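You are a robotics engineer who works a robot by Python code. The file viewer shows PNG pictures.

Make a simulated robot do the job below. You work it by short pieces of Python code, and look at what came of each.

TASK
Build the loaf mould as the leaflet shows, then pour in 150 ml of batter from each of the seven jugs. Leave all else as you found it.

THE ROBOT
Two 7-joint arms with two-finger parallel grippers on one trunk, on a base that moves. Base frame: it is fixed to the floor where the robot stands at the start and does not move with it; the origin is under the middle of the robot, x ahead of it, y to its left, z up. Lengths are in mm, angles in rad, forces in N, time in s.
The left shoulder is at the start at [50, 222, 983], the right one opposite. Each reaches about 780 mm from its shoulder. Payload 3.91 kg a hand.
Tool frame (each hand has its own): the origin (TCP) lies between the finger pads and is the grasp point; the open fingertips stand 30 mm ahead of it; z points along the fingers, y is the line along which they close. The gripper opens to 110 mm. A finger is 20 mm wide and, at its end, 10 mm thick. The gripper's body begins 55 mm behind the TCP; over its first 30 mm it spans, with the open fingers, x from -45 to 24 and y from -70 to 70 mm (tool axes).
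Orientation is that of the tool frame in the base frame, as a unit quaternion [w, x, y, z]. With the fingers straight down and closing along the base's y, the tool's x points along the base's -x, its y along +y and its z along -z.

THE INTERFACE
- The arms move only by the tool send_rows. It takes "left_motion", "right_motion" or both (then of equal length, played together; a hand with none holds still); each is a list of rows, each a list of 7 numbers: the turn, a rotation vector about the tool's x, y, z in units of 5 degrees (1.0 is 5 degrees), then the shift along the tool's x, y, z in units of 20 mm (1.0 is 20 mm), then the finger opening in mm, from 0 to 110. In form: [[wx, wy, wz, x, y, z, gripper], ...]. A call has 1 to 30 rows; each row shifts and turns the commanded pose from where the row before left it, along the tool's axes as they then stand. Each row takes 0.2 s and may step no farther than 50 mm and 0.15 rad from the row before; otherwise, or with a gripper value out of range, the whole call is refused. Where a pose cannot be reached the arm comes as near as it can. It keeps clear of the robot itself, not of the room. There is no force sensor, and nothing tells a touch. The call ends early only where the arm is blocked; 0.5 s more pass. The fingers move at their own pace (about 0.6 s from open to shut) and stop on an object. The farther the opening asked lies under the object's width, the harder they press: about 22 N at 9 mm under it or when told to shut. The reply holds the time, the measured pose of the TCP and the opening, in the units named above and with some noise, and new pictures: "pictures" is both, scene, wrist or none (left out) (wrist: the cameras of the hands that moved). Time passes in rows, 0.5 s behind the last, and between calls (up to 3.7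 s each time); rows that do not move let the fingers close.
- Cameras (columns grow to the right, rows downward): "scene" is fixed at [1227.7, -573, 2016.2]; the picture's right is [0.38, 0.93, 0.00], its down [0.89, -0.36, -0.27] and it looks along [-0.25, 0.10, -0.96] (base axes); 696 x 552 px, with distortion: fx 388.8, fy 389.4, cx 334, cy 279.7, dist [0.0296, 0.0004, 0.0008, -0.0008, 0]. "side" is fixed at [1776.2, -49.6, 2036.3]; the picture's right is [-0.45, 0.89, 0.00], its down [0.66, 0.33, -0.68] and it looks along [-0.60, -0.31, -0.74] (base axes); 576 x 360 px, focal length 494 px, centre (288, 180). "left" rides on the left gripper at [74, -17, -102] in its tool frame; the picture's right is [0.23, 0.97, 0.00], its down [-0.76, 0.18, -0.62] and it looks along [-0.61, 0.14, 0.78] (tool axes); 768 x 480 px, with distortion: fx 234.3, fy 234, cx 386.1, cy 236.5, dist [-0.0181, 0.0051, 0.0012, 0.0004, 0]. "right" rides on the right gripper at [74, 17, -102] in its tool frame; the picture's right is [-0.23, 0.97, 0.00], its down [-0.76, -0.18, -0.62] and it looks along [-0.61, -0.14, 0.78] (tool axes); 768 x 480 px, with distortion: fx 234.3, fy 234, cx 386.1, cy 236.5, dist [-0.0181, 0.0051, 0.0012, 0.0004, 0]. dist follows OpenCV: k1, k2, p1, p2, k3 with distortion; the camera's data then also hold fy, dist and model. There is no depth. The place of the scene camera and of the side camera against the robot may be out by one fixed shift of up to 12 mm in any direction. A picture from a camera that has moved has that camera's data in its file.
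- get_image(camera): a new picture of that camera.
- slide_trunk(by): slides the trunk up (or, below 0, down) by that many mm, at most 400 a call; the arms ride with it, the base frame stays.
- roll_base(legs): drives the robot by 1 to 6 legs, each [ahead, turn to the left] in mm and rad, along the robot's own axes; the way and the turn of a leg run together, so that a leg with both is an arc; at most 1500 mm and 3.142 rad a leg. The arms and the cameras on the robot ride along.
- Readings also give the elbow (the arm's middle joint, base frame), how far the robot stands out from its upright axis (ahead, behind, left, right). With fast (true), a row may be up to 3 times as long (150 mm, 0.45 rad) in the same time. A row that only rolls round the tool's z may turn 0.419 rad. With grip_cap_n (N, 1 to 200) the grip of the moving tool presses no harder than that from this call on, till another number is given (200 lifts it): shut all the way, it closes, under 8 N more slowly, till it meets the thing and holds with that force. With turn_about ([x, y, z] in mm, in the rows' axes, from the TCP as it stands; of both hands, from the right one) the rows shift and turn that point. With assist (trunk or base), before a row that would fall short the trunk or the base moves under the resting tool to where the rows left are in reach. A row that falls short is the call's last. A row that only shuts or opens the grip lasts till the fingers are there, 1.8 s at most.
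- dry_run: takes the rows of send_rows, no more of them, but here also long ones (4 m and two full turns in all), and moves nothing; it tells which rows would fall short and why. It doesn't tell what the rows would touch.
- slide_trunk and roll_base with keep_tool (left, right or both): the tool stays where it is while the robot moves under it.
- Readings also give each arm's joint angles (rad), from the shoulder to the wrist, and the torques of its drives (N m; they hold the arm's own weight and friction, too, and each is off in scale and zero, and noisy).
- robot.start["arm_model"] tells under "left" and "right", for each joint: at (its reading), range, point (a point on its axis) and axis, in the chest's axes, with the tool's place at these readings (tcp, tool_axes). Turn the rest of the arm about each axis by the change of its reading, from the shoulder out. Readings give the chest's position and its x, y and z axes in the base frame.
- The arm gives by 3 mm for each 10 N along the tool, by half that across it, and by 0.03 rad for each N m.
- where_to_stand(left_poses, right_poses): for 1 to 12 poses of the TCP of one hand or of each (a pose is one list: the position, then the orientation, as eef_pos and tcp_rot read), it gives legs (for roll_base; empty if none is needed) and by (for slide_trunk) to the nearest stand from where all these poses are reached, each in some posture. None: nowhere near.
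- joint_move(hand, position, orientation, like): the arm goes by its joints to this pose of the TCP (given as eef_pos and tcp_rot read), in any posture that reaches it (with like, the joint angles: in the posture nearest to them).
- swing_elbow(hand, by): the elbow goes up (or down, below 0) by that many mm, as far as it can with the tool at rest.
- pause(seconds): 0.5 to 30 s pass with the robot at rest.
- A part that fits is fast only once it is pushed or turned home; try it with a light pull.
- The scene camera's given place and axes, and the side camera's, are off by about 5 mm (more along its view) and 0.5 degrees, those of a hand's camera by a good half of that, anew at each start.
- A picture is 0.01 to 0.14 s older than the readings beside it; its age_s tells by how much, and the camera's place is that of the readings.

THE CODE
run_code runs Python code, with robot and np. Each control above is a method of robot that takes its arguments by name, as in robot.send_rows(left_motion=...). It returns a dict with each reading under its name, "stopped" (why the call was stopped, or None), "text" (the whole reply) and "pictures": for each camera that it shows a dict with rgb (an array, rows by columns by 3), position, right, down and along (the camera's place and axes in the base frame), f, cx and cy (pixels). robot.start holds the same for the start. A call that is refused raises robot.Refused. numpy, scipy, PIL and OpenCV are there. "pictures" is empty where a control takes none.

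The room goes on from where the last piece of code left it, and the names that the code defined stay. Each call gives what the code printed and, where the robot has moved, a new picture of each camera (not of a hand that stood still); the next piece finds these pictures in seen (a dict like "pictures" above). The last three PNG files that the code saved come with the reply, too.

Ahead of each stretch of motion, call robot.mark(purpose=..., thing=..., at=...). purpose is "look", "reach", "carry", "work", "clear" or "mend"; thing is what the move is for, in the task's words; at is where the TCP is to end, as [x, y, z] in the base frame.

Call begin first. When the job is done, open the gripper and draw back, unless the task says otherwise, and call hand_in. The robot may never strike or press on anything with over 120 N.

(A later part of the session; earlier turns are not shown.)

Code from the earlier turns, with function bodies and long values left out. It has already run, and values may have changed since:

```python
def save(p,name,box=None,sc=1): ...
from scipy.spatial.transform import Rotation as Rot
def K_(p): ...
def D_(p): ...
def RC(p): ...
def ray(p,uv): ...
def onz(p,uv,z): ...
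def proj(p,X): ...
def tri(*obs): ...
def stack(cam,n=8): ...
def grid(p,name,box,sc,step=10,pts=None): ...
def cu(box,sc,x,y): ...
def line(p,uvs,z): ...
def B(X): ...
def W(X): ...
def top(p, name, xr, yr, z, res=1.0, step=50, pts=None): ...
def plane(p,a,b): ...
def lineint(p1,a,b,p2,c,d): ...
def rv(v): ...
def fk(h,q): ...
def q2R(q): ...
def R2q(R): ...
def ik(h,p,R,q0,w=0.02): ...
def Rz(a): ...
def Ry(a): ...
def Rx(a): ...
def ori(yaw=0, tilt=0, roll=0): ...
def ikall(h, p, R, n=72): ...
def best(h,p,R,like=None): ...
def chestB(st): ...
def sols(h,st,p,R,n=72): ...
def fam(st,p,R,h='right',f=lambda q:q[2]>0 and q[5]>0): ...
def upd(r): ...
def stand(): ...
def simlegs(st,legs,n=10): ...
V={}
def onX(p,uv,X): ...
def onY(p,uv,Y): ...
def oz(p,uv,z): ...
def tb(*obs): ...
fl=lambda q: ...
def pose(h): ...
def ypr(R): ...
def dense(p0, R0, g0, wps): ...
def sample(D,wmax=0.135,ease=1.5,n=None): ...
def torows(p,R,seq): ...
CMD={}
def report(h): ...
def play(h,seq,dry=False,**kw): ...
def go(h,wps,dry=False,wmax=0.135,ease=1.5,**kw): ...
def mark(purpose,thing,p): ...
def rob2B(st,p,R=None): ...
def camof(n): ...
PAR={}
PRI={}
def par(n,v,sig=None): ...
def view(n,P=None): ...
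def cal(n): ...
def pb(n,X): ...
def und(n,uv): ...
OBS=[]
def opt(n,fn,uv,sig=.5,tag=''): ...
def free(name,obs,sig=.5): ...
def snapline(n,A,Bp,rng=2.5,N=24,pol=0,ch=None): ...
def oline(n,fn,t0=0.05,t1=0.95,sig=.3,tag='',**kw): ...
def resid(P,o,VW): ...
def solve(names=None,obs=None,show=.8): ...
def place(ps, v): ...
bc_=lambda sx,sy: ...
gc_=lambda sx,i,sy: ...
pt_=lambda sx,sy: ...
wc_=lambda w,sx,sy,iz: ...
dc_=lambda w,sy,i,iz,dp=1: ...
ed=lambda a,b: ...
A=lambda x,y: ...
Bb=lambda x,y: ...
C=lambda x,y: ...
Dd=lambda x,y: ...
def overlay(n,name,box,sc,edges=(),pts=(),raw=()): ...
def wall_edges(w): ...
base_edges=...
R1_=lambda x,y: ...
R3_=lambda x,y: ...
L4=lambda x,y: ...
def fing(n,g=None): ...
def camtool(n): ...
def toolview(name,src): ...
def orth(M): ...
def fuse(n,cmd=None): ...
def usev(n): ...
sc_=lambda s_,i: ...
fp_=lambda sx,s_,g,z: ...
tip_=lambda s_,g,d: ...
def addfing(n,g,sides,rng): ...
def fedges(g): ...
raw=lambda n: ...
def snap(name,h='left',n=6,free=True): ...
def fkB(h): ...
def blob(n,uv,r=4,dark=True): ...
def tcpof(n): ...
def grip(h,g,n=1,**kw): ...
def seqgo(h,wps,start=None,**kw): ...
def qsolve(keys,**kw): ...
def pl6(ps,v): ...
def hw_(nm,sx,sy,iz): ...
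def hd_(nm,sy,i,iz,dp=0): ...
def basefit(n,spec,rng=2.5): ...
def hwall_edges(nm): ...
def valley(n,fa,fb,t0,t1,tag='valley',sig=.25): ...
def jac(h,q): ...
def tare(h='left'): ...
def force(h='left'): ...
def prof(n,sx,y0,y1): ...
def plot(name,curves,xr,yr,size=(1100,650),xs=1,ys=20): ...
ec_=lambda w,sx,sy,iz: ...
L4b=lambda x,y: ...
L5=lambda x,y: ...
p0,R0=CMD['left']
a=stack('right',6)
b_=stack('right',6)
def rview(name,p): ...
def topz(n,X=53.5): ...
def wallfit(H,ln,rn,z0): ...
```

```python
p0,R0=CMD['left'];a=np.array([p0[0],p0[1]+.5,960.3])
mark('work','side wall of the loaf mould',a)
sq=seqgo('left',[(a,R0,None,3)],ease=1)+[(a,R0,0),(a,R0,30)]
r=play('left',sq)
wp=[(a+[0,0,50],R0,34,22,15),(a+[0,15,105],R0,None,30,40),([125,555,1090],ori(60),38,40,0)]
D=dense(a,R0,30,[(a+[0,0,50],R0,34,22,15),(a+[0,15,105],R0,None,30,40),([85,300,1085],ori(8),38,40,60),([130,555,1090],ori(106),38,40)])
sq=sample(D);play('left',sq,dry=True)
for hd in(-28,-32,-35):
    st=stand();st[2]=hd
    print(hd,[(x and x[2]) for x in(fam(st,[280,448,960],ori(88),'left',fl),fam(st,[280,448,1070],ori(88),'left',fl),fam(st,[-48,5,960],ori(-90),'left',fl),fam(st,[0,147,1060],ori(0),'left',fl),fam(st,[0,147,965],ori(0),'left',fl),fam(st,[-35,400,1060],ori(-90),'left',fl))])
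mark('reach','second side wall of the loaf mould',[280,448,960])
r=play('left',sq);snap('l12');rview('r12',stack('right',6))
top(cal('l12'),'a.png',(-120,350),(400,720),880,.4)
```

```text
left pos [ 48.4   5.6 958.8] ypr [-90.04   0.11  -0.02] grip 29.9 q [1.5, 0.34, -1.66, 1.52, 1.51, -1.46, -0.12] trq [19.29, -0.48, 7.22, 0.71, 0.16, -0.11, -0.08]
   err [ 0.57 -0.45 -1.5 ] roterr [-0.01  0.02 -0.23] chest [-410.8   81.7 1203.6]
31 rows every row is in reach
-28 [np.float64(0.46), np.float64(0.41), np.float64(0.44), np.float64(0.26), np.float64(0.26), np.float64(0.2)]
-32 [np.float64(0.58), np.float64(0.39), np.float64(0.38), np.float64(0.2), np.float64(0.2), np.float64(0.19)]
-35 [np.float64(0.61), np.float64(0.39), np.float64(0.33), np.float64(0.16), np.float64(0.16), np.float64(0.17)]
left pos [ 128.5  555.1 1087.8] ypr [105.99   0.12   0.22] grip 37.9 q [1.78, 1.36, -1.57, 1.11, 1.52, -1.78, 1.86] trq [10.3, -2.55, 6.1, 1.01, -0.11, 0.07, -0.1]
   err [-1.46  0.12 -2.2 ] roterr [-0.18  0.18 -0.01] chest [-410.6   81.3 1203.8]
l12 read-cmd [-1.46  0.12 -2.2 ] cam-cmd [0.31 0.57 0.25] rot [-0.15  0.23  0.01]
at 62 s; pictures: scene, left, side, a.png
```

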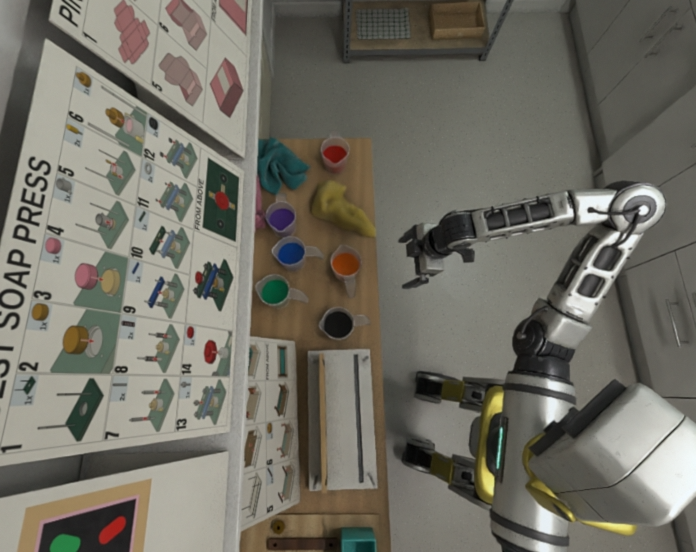

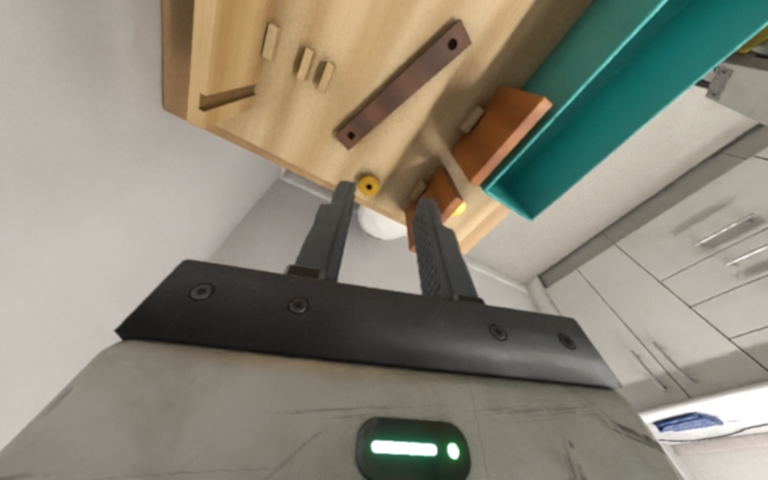

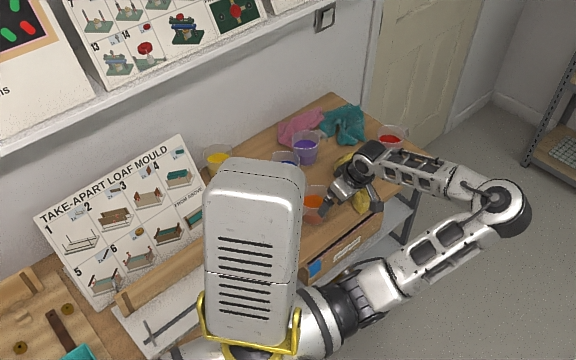

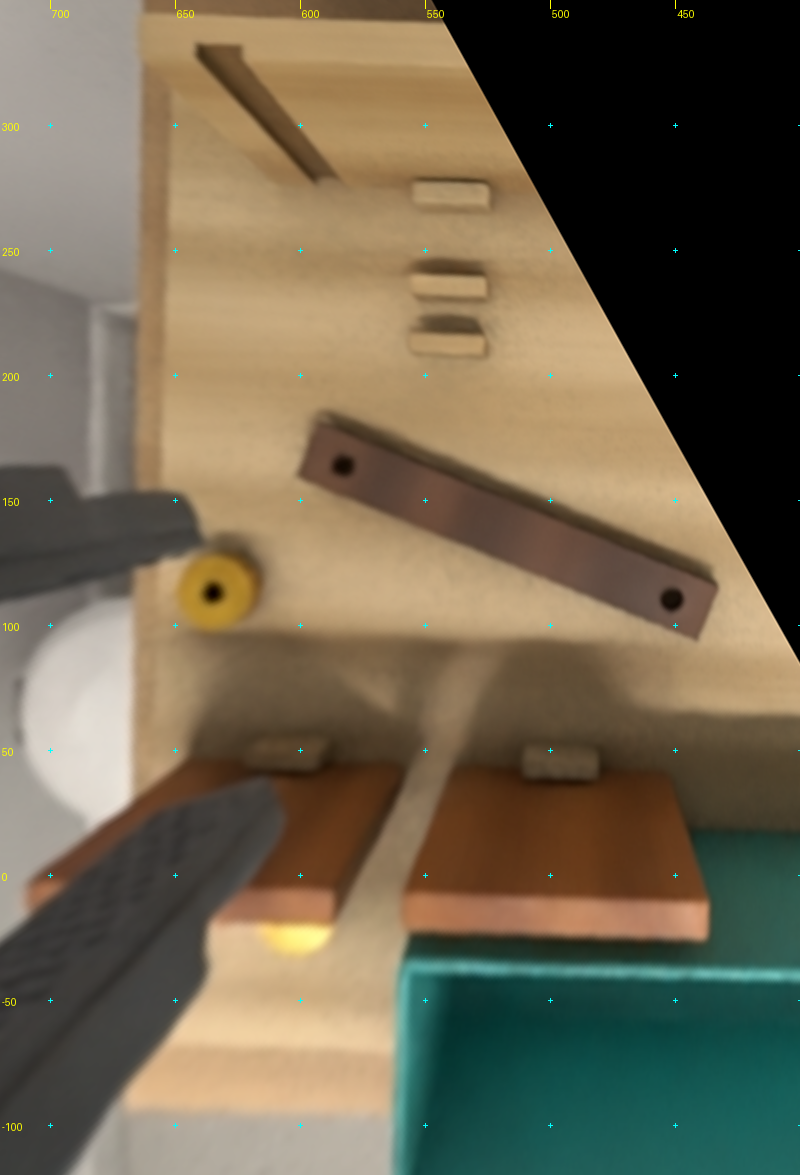

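```python
mark('reach','second side wall of the loaf mould',[245,410,1090])
r=upd(robot.roll_base(legs=[[0,float(np.radians(-14.5))]],keep_tool='right'));print(r['stopped'],stand());CMD.clear();report('left');report('right')
snap('l13');snap('r13','right')
grid(V['l12'],'a.png',(150,0,400,210),5.5,10)
grid(V['l12'],'b.png',(390,70,570,260),6,10)
```

```text
None [-409.98   80.7   -30.03 1203.6 ]
left pos [ 232.   404.6 1088.8] ypr [91.71 -0.21  0.15] grip 37.9 q [1.77, 1.36, -1.56, 1.12, 1.51, -1.78, 1.87] trq [10.31, -3.1, 6.09, 0.64, -0.01, -0.02, -0.07]
right pos [-178.6 -364.3 1119.5] ypr [ -0.05 -20.04  -0.02] grip 110.1 q [-0.29, 2.32, 0.28, 2.05, 2.17, -0.84, 0.07] trq [8.88, 4.36, 4.38, -2.18, -0.12, 0.25, 0.01]
at 66 s; pictures: scene, left, side, a.png, b.png
```

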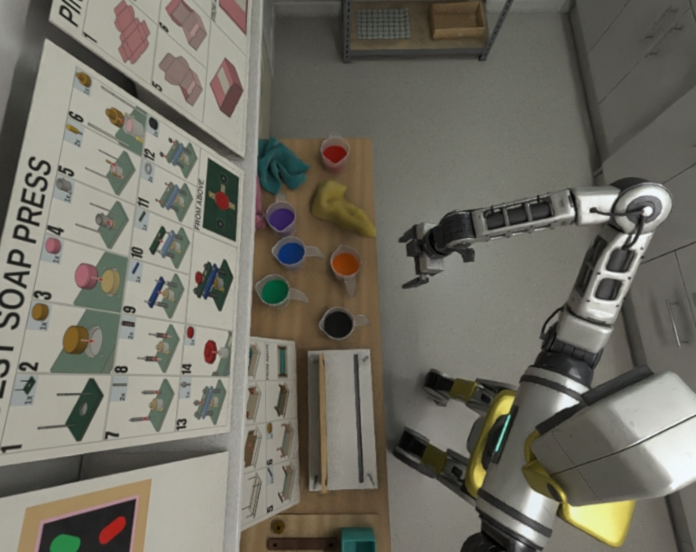

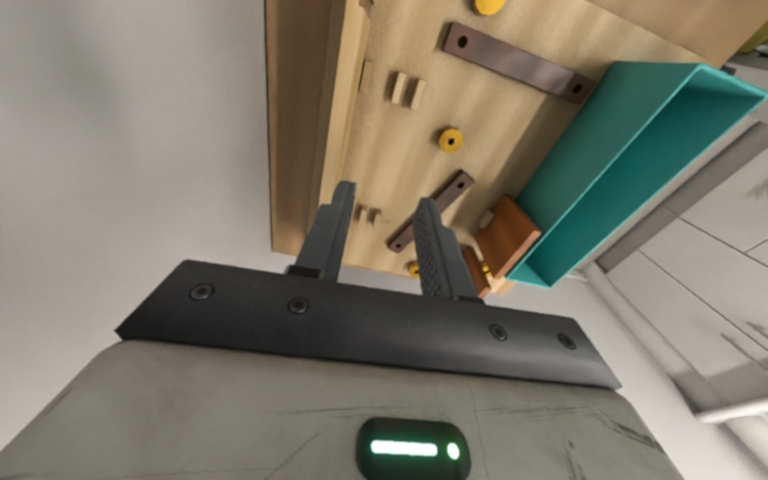

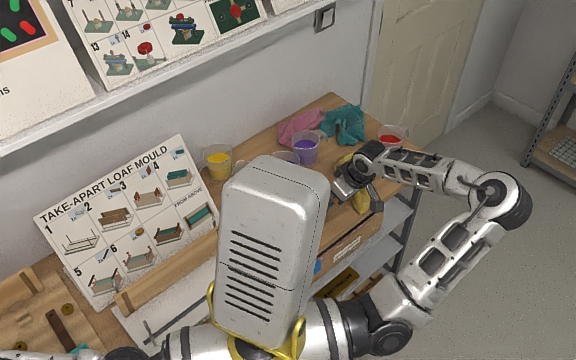

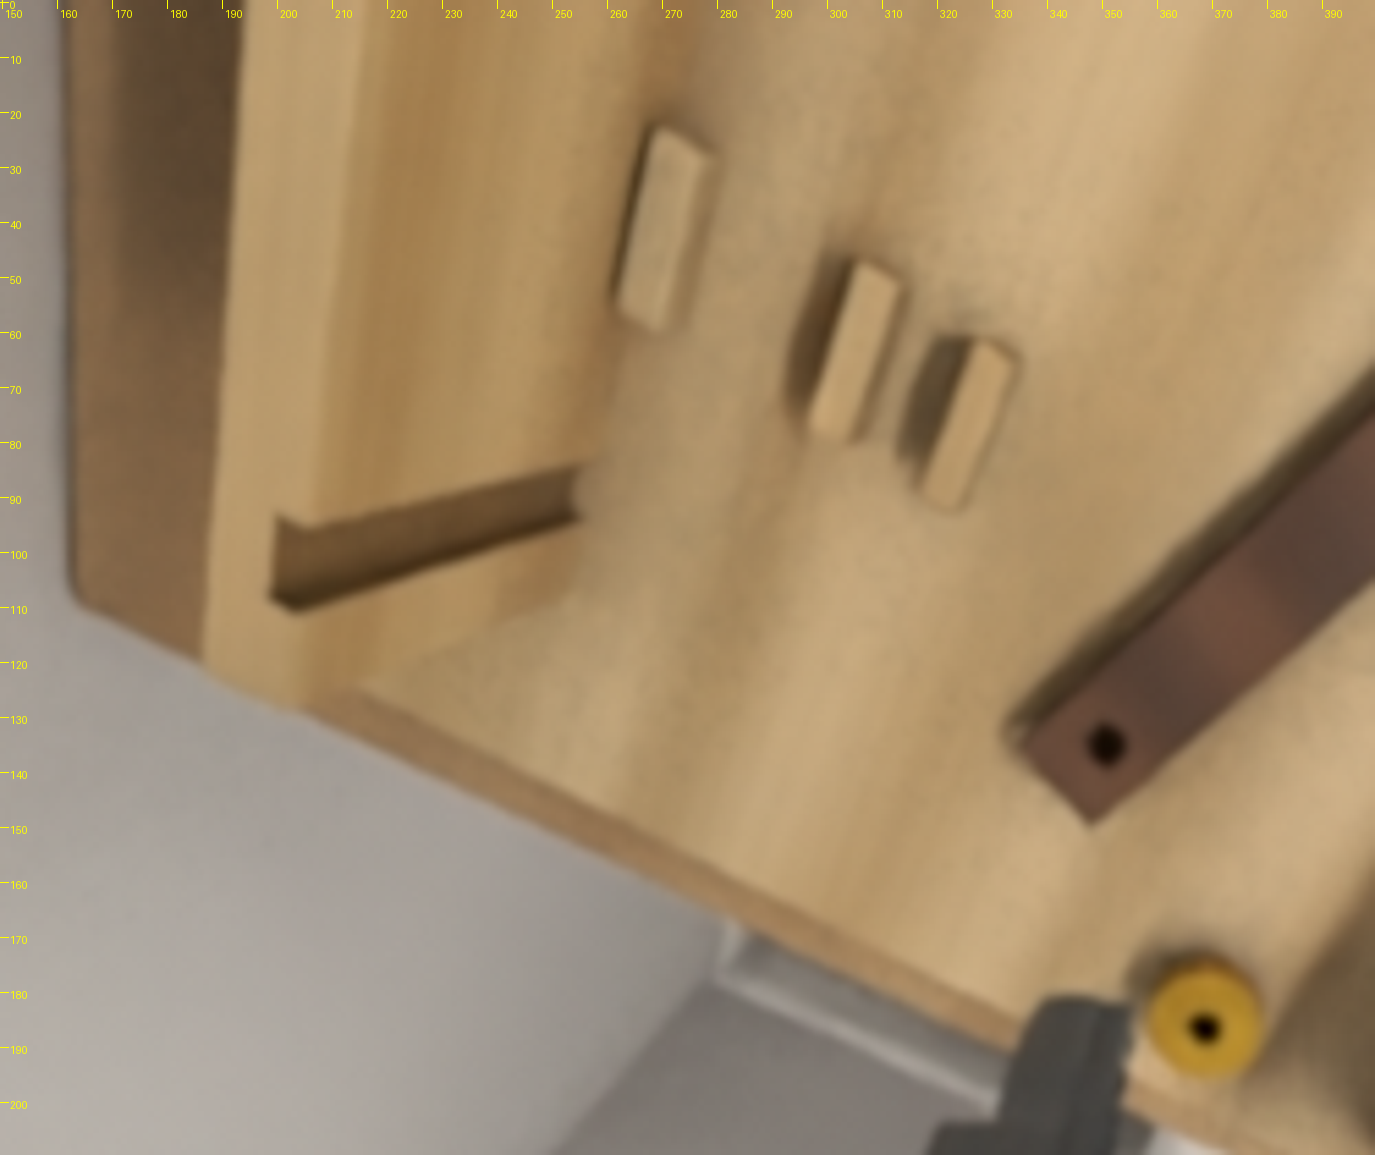

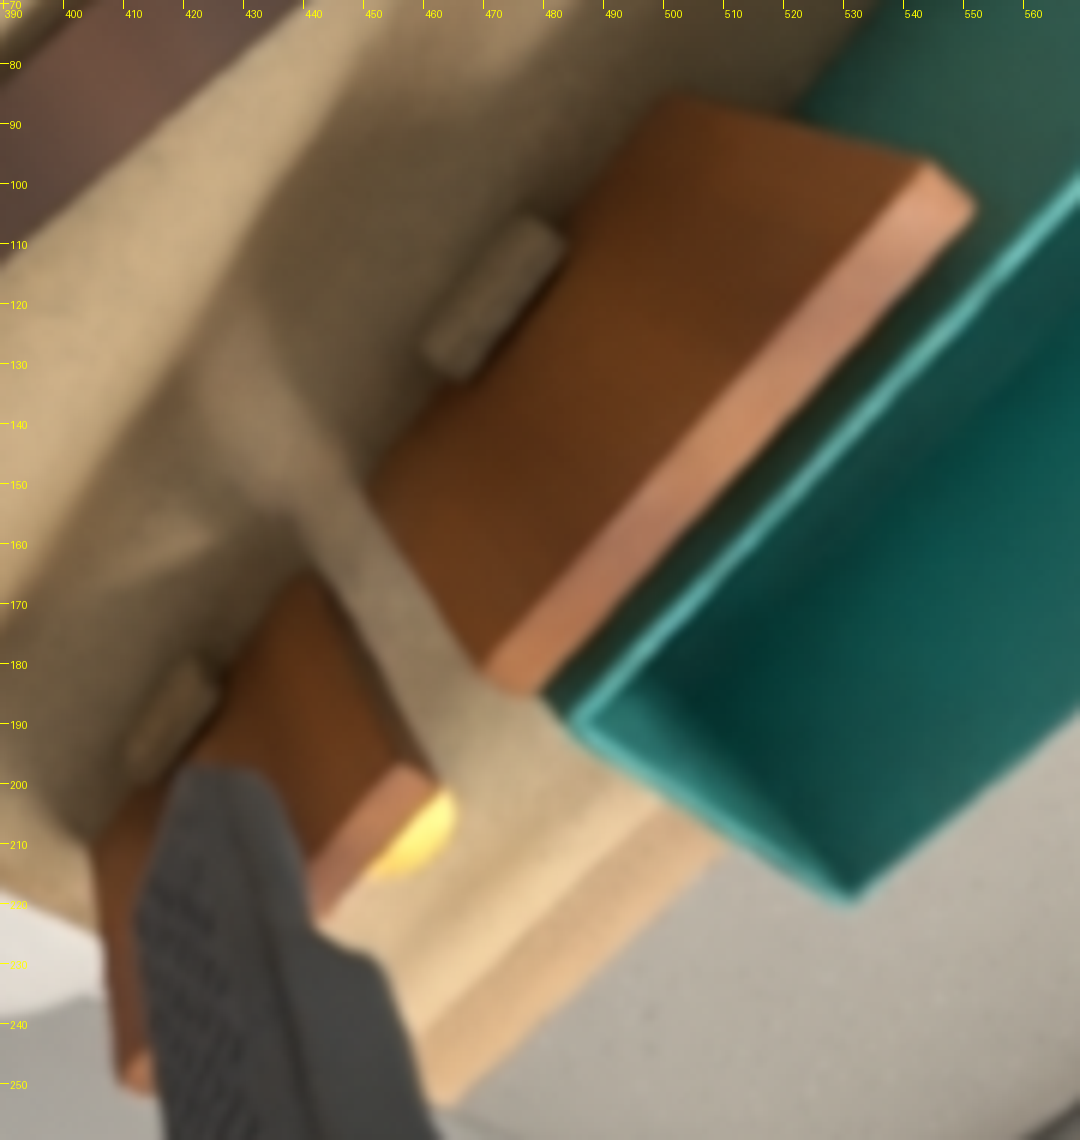

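```python
OBS[:]=[o for o in OBS if o['n'] not in('l8','r8','l10','r10','l11','r11') and not(o['n']=='l4' and o['tag']=='w1') and not(o['n']=='r2' and o['tag'] in('w1','w2')) and o['tag']!='htf']
def prune():
    used={o['n'] for o in OBS}
    return [k for k in PAR if not(k.startswith('v_') and k[2:] not in used) and k not in DEAD]
DEAD={'H8','H9','H10','H11'}
A12=lambda x,y:cu((150,0),5.5,x,y);B12=lambda x,y:cu((390,70),6,x,y)
free('h2a',[('l12',blob('l12',(452,44),9)),('l13',blob('l13',(461,185),5))],.4);free('h2b',[('l12',blob('l12',(351,135),6)),('l13',blob('l13',(397,245),4))],.4)
free('nutB',[('l13',blob('l13',(451,142),5))],.4);free('h1b',[('l13',blob('l13',(462,41),8))],.4);free('h1a',[('l13',blob('l13',(578,89),6))],.6)
free('nutC',[('l12',blob('l12',(368.5,186),5)),('l4',blob('l4',(408,5),5))],.4)
for f_,uv in((dc_('W2',1,0,1),(276,512)),(dc_('W2',1,1,1),(268,599)),(dc_('W2',1,1,1,0),(297,616)),(dc_('W2',1,0,1,0),(308,528)),(wc_('W2',1,1,1),(202,677))): opt('l12',f_,A12(*uv),.5,'d')
oline('l12',ed(wc_('W2',1,-1,1),wc_('W2',1,1,1)),.75,.95,rng=3,tag='w2 top');oline('l12',ed(wc_('W2',-1,-1,1),wc_('W2',-1,1,1)),.75,.88,rng=3,tag='w2 topf')
oline('l13',ed(wc_('W2',1,-1,1),wc_('W2',1,1,1)),.1,.6,rng=3,tag='w2 top')
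for f_,uv in((ec_('E1',1,-1,1),(928,157)),(ec_('E1',-1,-1,1),(981,207)),(ec_('E1',1,1,1),(482,674)),(ec_('E1',-1,1,1),(530,704)),(ec_('E1',1,-1,0),(675,92)),(ec_('E1',1,1,0),(365,490)),(ec_('E2',1,-1,1),(398,762)),(ec_('E2',1,1,1),(116,1083)),(ec_('E2',1,1,0),(88,843))): opt('l12',f_,B12(*uv),.6,'E')
PRI['v_l13']=(np.zeros(6),np.array([.7,.7,.7,.1,.1,.1]))
qsolve(['m_left','base','bdim','W2','wdim','dado','E1','E2','edim','nutA','nutB','nutC','h1a','h1b','h2a','h2b'],names=prune(),show=1.)
t,Rt=tcpof('l13');print(t,ypr(Rt))
CMD['left']=(t,Rt)
w=PAR['W2'];R=ori(90+w[2])
wp=[([w[0]-4,w[1]-4,1045],R,36,30,25),([w[0],w[1],1008],R,36,25)]
go('left',wp,dry=True)
mark('reach','second side wall of the loaf mould',[w[0],w[1],959])
r=go('left',wp);p=snap('l14')
overlay('l14','a.png',(280,0,620,320),4,wall_edges('W2'),[PAR['nutB'],PAR['h2a'],PAR['h2b']])
```

```text
res l3 w1b [-1.4 -0.9]
m_left [ 1.03 -2.28  6.03  0.13 -0.16 -0.08] +- [0.16 0.29 0.52 0.06 0.06 0.04]
base [-0.75  5.39  0.04] +- [0.37 0.32 0.06]
bdim [ 90.2  180.18 882.89] +- [0.21 0.24 0.68]
W2 [280.35 448.24  -1.74] +- [0.48 0.41 0.09]
wdim [  6.1  165.19 868.35 970.  ] +- [0.05 0.34 0.87 0.76]
dado [135.25 148.48   4.09] +- [0.26 0.29 0.2 ]
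nutA [167.8  266.25 882.28] +- [0.6  0.42 0.97]
nutB [149.57 397.6  882.37] +- [0.38 0.41 0.84]
h1b [177.66 304.52 878.86] +- [0.46 0.39 0.86]
h2a [109.66 450.7  878.92] +- [0.4  0.38 0.91]
h2b [163.44 582.68 878.56] +- [0.48 0.64 1.24]
h1a [ 35.94 308.34 879.08] +- [0.57 0.48 1.11]
E1 [ 31.93 495.43  88.14] +- [0.47 0.37 0.26]
E2 [ 35.83 604.84  88.09] +- [0.59 0.59 0.5 ]
edim [ 5.57 44.81 93.14] +- [0.14 0.19 0.51]
nutC [113.23 633.43 881.14] +- [0.56 1.84 3.78]
[ 231.72  404.12 1089.22] [91.58 -0.18  0.17]
6 rows every row is in reach
left pos [ 279.4  449.5 1005.8] ypr [88.2   0.22 -0.04] grip 35.8 q [1.55, 1.16, -1.56, 0.58, 1.57, -1.56, 1.48] trq [12.95, 0.4, 3.88, 0.73, -0.05, 0.09, -0.05]
   err [-0.96  1.26 -2.2 ] roterr [-0.23 -0.04 -0.06] chest [-410.6   81.2 1203.6]
l14 read-cmd [-0.96  1.26 -2.2 ] cam-cmd [0.05 0.26 1.24] rot [-0.22  0.01 -0.05]
at 67 s; pictures: scene, left, side, a.png
```

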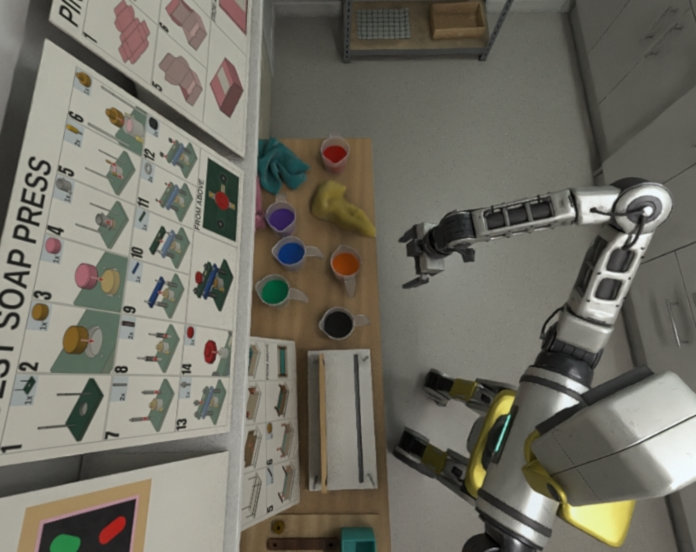

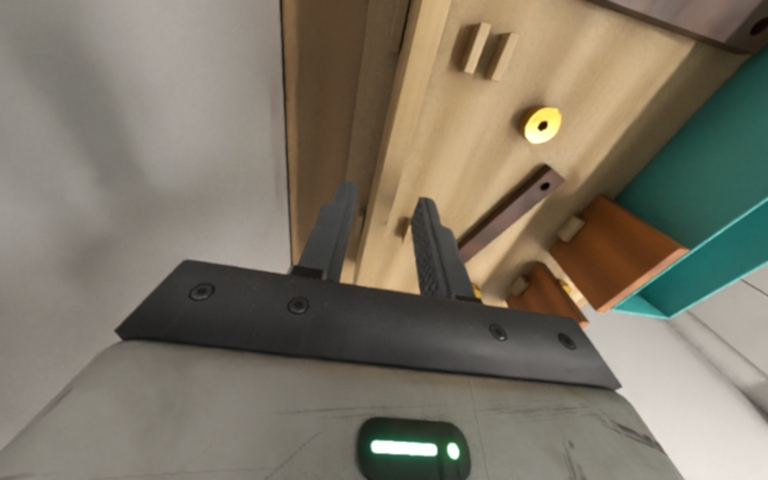

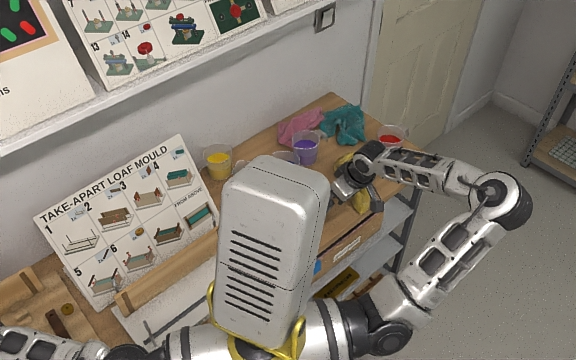

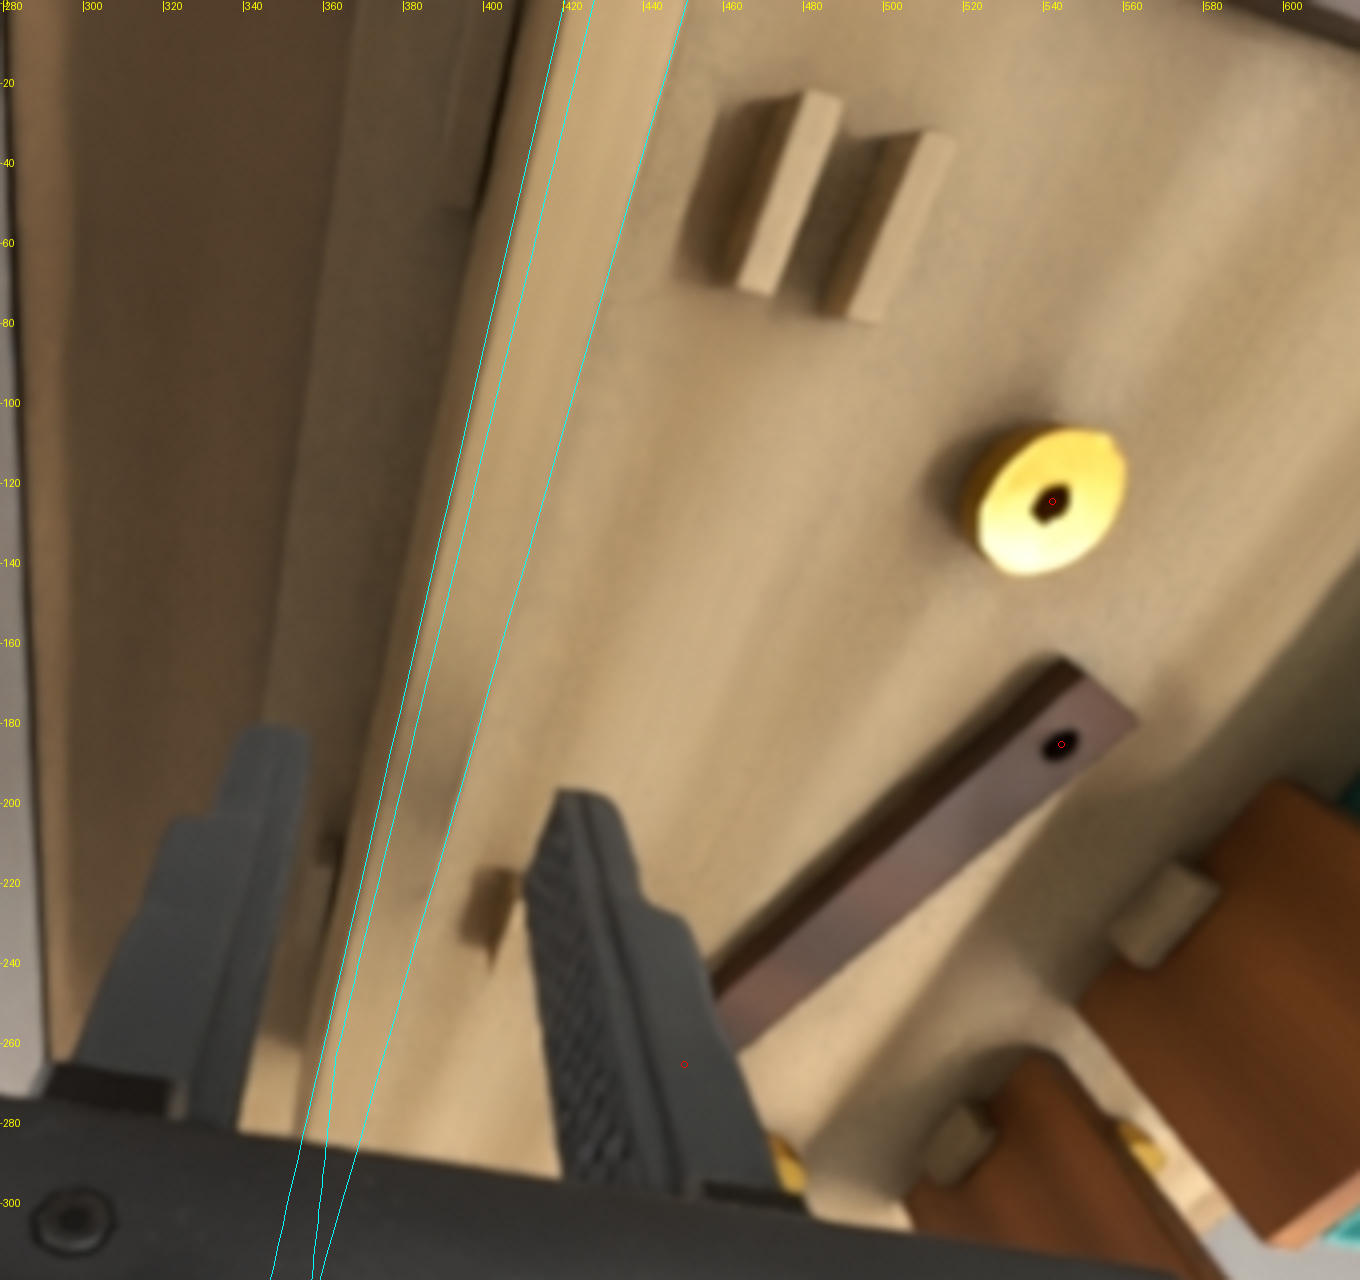

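```python
def locate(n,sig=None,extra=(),show=1.):
    if sig: PRI['v_'+n]=(np.zeros(6),np.array([sig]*3+[.1]*3))
    solve(['v_'+n]+list(extra),[o for o in OBS if o['n']==n],show=show);t,Rt=tcpof(n);h=camof(n)
    print(n,'tcp',t,ypr(Rt),'minus cmd',t-CMD[h][0],np.degrees(Rot.from_matrix(Rt@CMD[h][1].T).as_rotvec()));return t,Rt
def seeholes(n,L):
    for k,r_ in L:
        uv=pb(n,PAR[k])[0];u2=blob(n,uv,r_);free(k,[(n,u2)],.4)
seeholes('l14',[('nutB',8),('h2a',7)]);oline('l14',ed(wc_('W2',1,-1,1),wc_('W2',1,1,1)),.28,.55,rng=3,tag='w2 top')
t,Rt=locate('l14');OFF=t-CMD['left'][0]
w=PAR['W2'];R=CMD['left'][1];tgt=np.array([w[0],w[1],959.])-OFF*[1,1,0]
sq=seqgo('left',[(tgt,R,33,20)]);sq+=[(tgt,R,0)]
r=play('left',sq);p=snap('l15')
seeholes('l15',[('nutB',10),('h2a',8)]);t,Rt=locate('l15')
HOLD=Rt.T@(np.array([w[0],w[1],PAR['wdim'][2]])-t);print(HOLD)
```

```text
l14 tcp [ 280.47  448.42 1007.89] [88.25  0.17  0.02] minus cmd [ 0.12  0.18 -0.11] [-0.17  0.02 -0.01]
left pos [280.1 448.5 957.8] ypr [88.2   0.22 -0.04] grip 11.7 q [1.4, 1.13, -1.53, 0.53, 1.63, -1.46, 1.46] trq [13.06, 2.38, 3.45, 0.02, -0.06, -0.02, -0.1]
   err [-0.14  0.42 -1.2 ] roterr [-0.23 -0.04 -0.06] chest [-410.6   81.2 1203.6]
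l15 read-cmd [-0.14  0.42 -1.2 ] cam-cmd [-1.25 -0.66 -0.77] rot [-0.19  0.06 -0.01]
l15 tcp [280.4  447.94 957.88] [88.25  0.14 -0.03] minus cmd [ 0.17 -0.12 -1.12] [-0.14 -0.03 -0.01]
[-0.51  0.11 89.52]
at 69 s; pictures: scene, left, side
```

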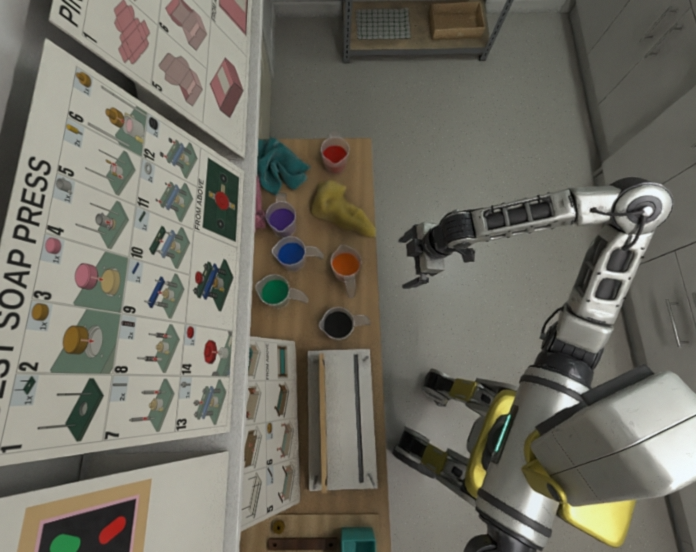

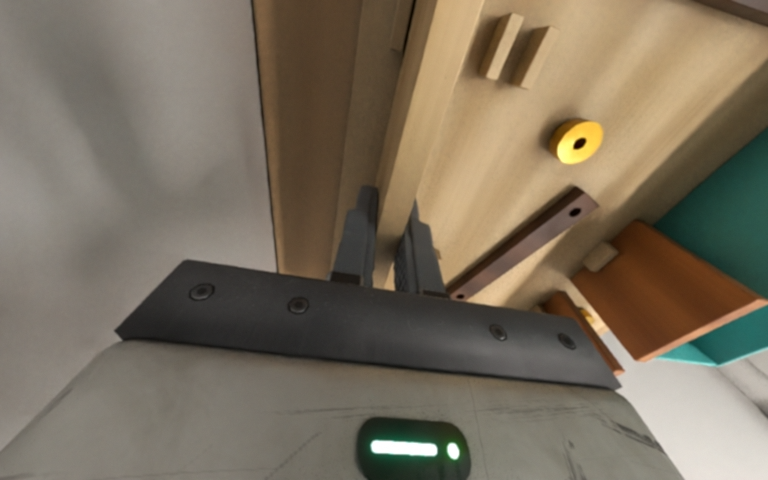

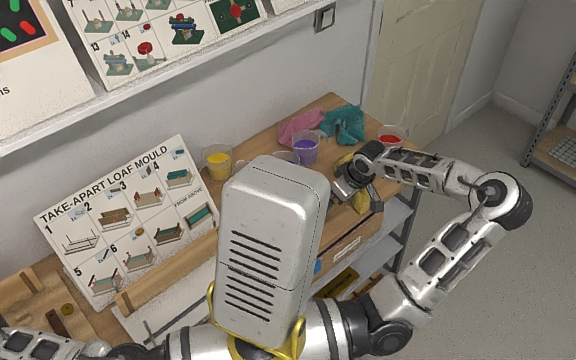

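```python
b=PAR['base'];gx=PAR['groove'][:2].mean();G=place(b,[-gx,0,PAR['bdim'][2]]);R=ori(-90+b[2]+.05)
hov=G+[0,0,6]-R@np.array([HOLD[0],0,HOLD[2]]);print(G,hov)
p0,R0=CMD['left']
wp=[(p0+[0,0,25],None,None,15,5),(p0+[-5,0,112],None,None,30,30),([160,440,1100],ori(75),None,36,50),([80,400,1118],ori(0),None,36,40),([5,300,1120],ori(-75),None,36,50),([-30,60,1120],R,None,36,50),([-40,hov[1],1085],R,None,30,30),(hov+[0,0,25],R,None,25,15),(hov,R,None,12)]
sq=seqgo('left',wp,wmax=.14);print(len(sq))
st=stand()
print([ (lambda x:x and float(x[2]))(fam(st,s_[0],s_[1],'left',fl)) for s_ in sq[::3]])
play('left',sq,dry=True)
mark('carry','second side wall of the loaf mould',hov-[0,0,14])
r=play('left',sq);p=snap('l16');snap('r16','right');tare()
par('H16',np.r_[G+[0,0,6],0,0,180],[3,3,3,.5,.5,.5])
def hwall_edges2(nm): return [ed(hw_(nm,sx,-1,iz),hw_(nm,sx,1,iz)) for sx,iz in((1,0),(-1,1),(1,1))]+[ed(hw_(nm,1,sy,0),hw_(nm,1,sy,1)) for sy in(-1,1)]+[ed(hw_(nm,-1,1,0),hw_(nm,-1,1,1))]
overlay('r16','a.png',(490,40,768,230),5.3,hwall_edges2('H16')+base_edges[:2]+base_edges[4:5]+base_edges[8:])
overlay('l16','b.png',(280,0,620,320),4,hwall_edges2('H16')+base_edges)
```

```text
[-48.78   5.35 882.89] [-48.78   5.86 978.41]
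41
[0.52, 0.47, 0.57, 0.53, 0.5, 0.48, 0.48, 0.44, 0.31, 0.2, 0.25, 0.39, 0.39, 0.39]
41 rows every row is in reach
left pos [-49.1   5.5 978.7] ypr [-89.68  -0.04  -0.23] grip 11.7 q [1.56, 0.68, -1.68, 2.12, 1.51, -1.47, 0.39] trq [15.18, 0.55, 7.12, 1.52, 0.03, 0.0, -0.11]
   err [-0.34 -0.34  0.29] roterr [-0.04  0.23  0.22] chest [-409.7   80.9 1200.6]
l16 read-cmd [-0.34 -0.34  0.29] cam-cmd [ 0.65 -1.    1.12] rot [-0.09  0.18  0.22]
at 78 s; pictures: scene, left, side, a.png, b.png
```

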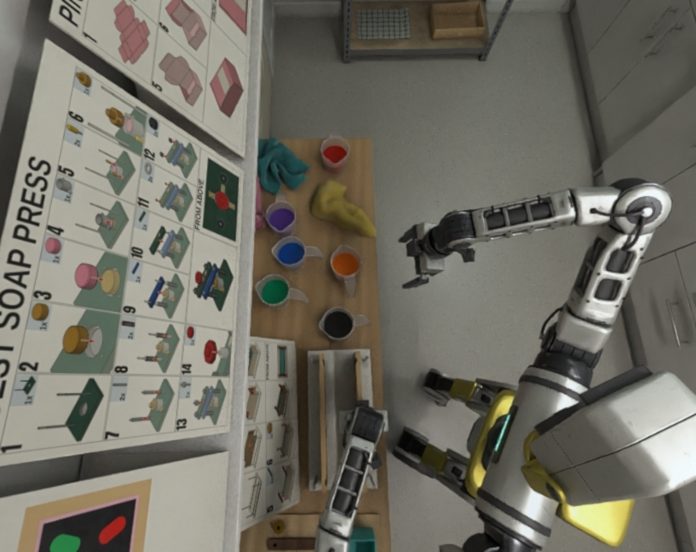

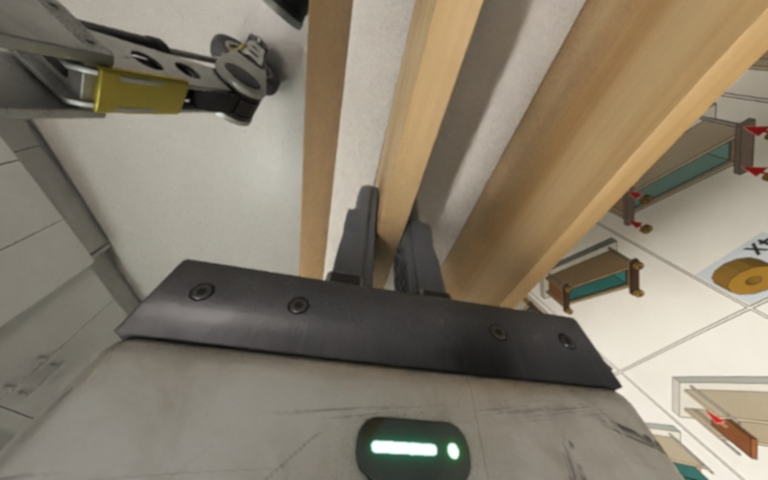

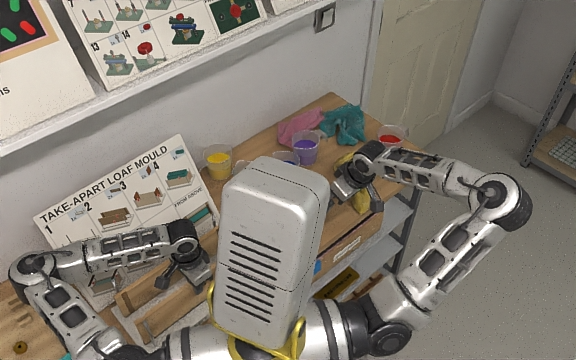

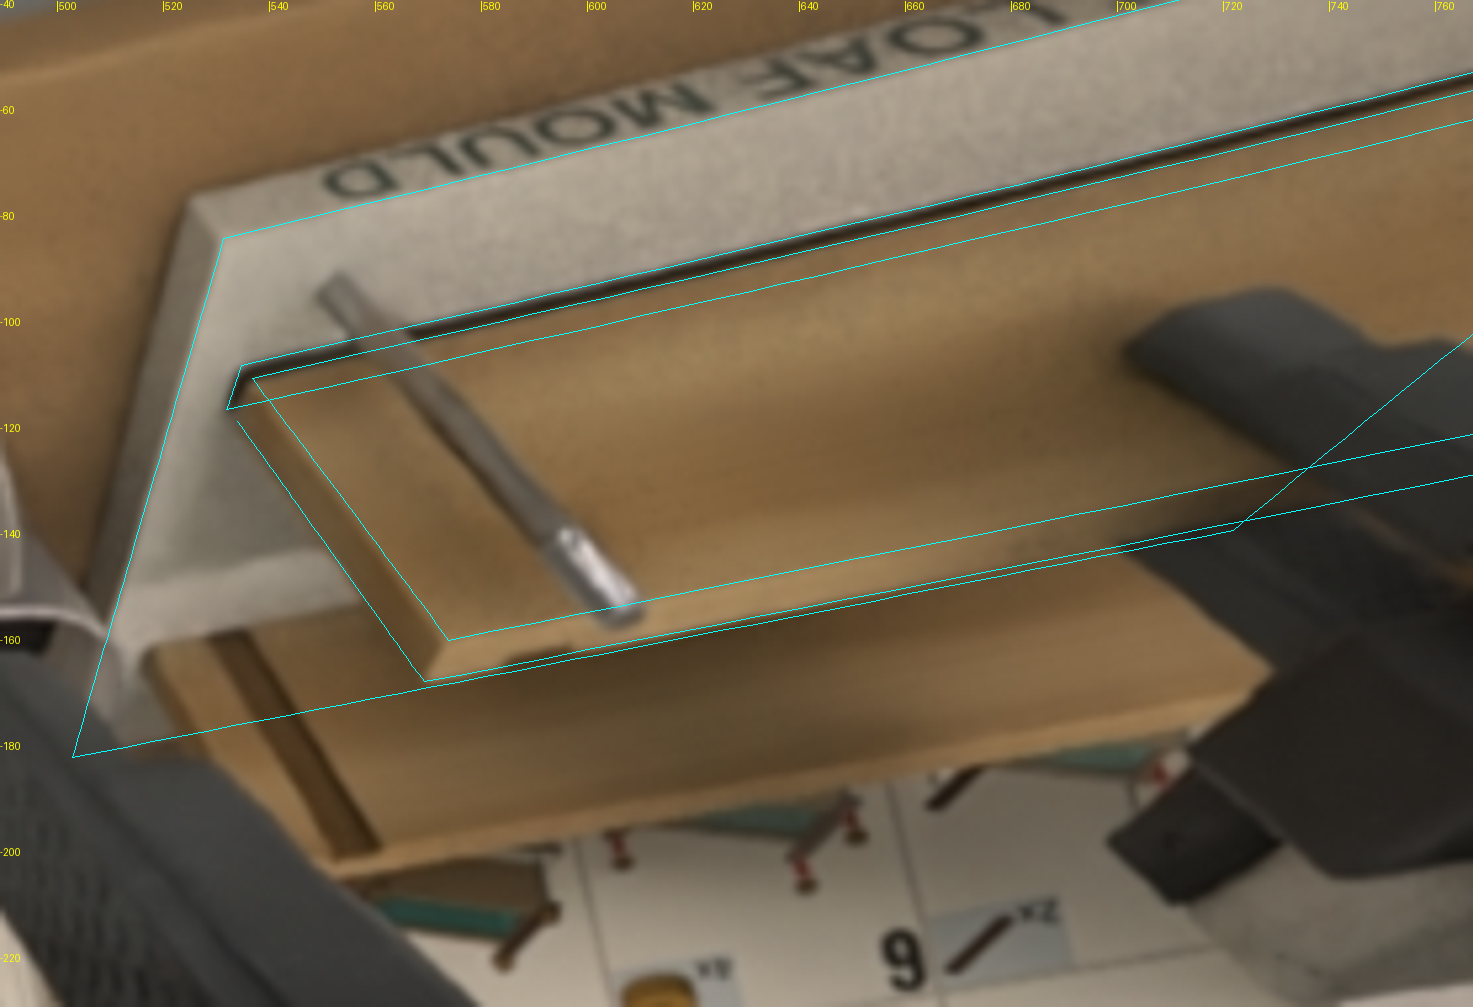

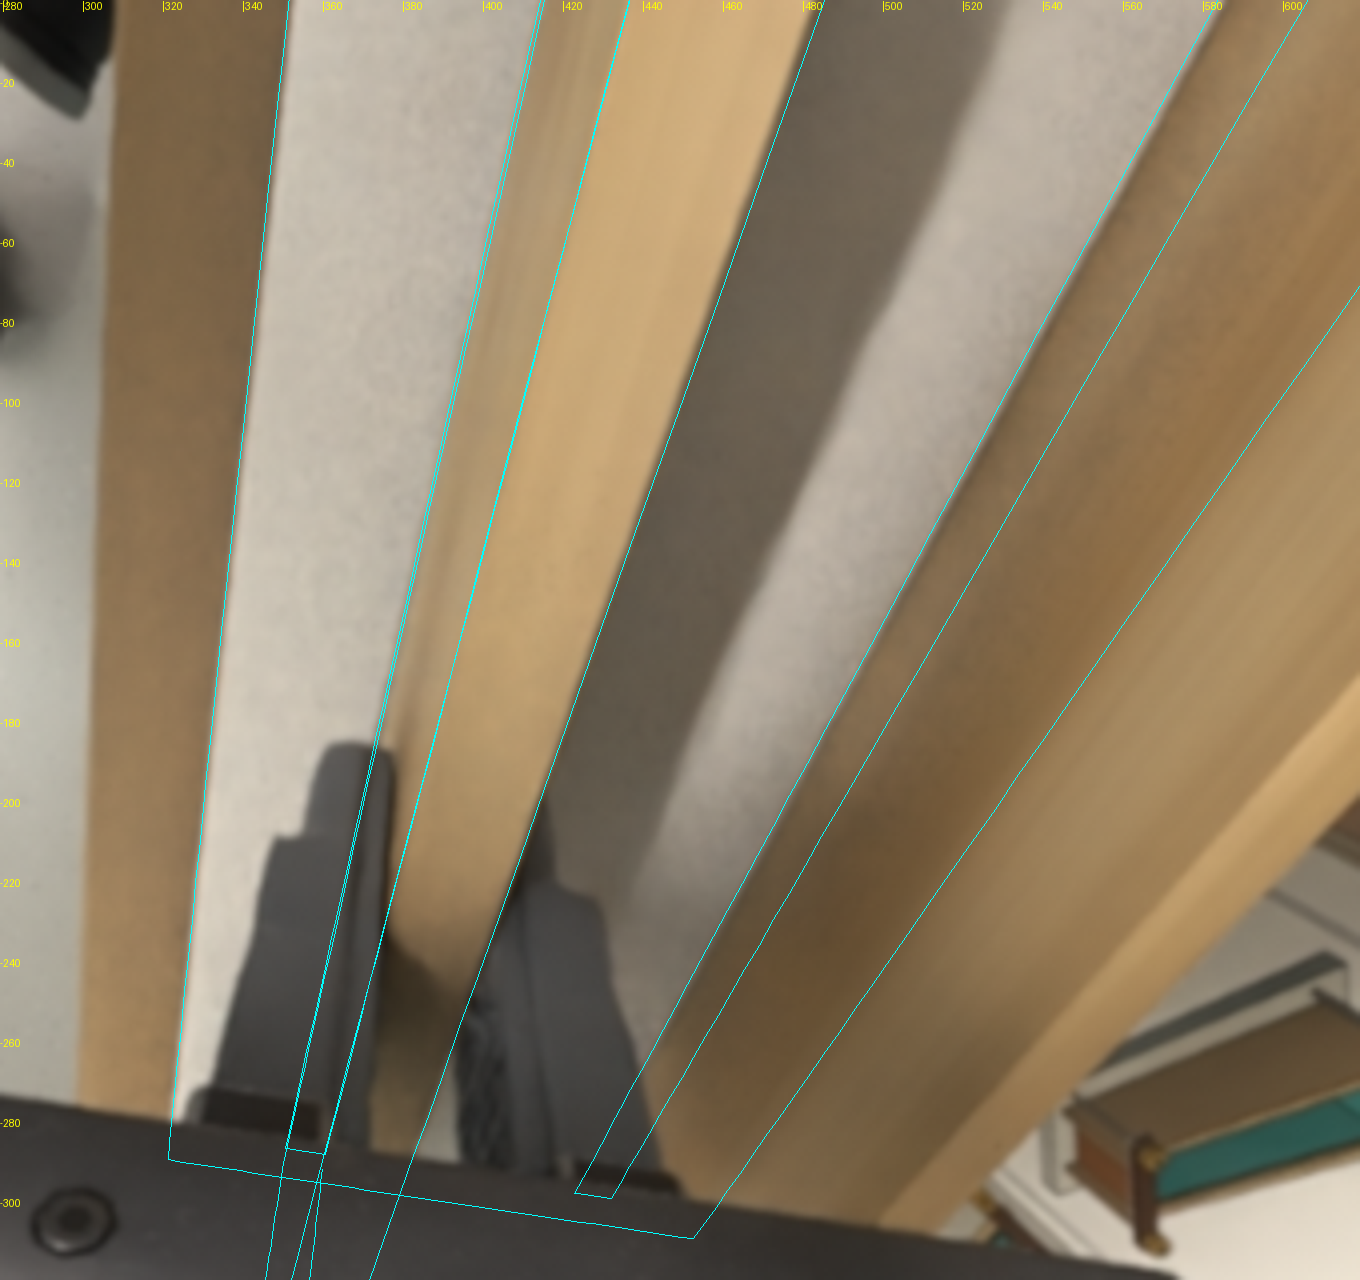

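```python
H='H16'
basefit('l16',[('b',-1,0,.2,.7),('g',1,0,.2,.72)],rng=3)
basefit('r16',[('be',-1,0,.05,.6)],rng=1.8);basefit('r16',[('g',-1,1,.2,.7),('ge',-1,-1,.3,.75)],rng=1.3)
oline('r16',ed(hw_(H,1,-1,0),hw_(H,1,1,0)),.3,.8,rng=1.3,tag='hb')
oline('r16',ed(hw_(H,-1,1,0),hw_(H,-1,1,1)),.1,.65,rng=1.8,tag='hend')
oline('r16',ed(hw_(H,1,1,0),hw_(H,1,1,1)),.15,.9,rng=1.5,tag='hend2',sig=.5)
oline('r16',ed(hw_(H,-1,-1,1),hw_(H,-1,1,1)),.72,.87,rng=1.8,tag='ht')
oline('l16',ed(hw_(H,-1,-1,1),hw_(H,-1,1,1)),.28,.42,rng=4,tag='ht')
oline('l16',ed(hw_(H,1,-1,0),hw_(H,1,1,0)),.24,.52,rng=2.5,tag='hb',sig=.4)
solve([H,'v_l16','v_r16'],[o for o in OBS if o['n'] in('l16','r16')],show=.4)
t,Rt=tcpof('l16');print(t,ypr(Rt),G)
for n in('l7','l16'):
    for y in(20,100,160):
        x0=int(412-y*.22)-6;print(n,y,V[n]['rgb'][y,x0:x0+13,0],V[n]['rgb'][y,x0:x0+13,2])
```

```text
res l16 hb (np.float64(0.11), np.float64(0.39))
H16 [-49.77   4.85 889.17   0.25   0.1  180.2 ] +- [0.29 0.8  0.66 0.22 0.36 0.2 ]
[-49.08   5.42 978.77] [-89.74  -0.05  -0.14] [-48.78   5.35 882.89]
l7 20 [204 202 198 198 198 194 181 139  85 105 160 189 199] [179 177 174 176 177 174 162 119  61  71 114 133 137]
l7 100 [209 209 208 206 207 203 180 120  93 147 187 198 195] [182 182 181 181 183 181 159  98  62 104 132 136 132]
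l7 160 [200 200 198 198 200 202 203 183 131 118 165 189 192] [174 174 173 173 176 178 180 161 106  85 121 137 135]
l16 20 [188 185 182 182 181 177 175 177 178 174 164 162 164] [166 163 160 160 160 157 155 154 150 138 120 110 106]
l16 100 [193 192 190 189 186 182 178 176 171 167 168 170 171] [168 167 166 166 163 160 156 151 139 124 116 112 110]
l16 160 [194 192 191 190 192 193 193 187 175 160 160 168 172] [172 170 168 167 168 169 168 163 147 127 118 119 118]
at 78 s; pictures: none, as the robot has not moved
```

```python
p0,R0=CMD['left'];R=Rz(-.2)@Rx(-.12)@R0;d=np.array([1.0,.55,0])
mark('work','second side wall of the loaf mould',p0-[0,0,14])
sq=[(p0+d+[0,0,-1],R,0),(p0+d+[0,0,-2.5],R,0),(p0+d+[0,0,-4],R,0)]+[(p0+d+[0,0,-z],R,0) for z in(5.5,7,9,11,12)]
r=play('left',sq);force()
```

```text
left pos [-48.8   6.8 966. ] ypr [-90.04  -0.04  -0.23] grip 11.7 q [1.54, 0.69, -1.7, 2.11, 1.48, -1.46, 0.38] trq [15.83, -0.44, 7.18, 0.72, -0.03, 0.0, -0.05]
   err [-0.97  0.42 -0.41] roterr [0.08 0.23 0.07] chest [-409.7   80.9 1200.6]
   hand pushes with N [ 0.9 -5.8  0.1] Nm [1.1  0.09 0.05]
at 80 s; pictures: scene, left, side
```

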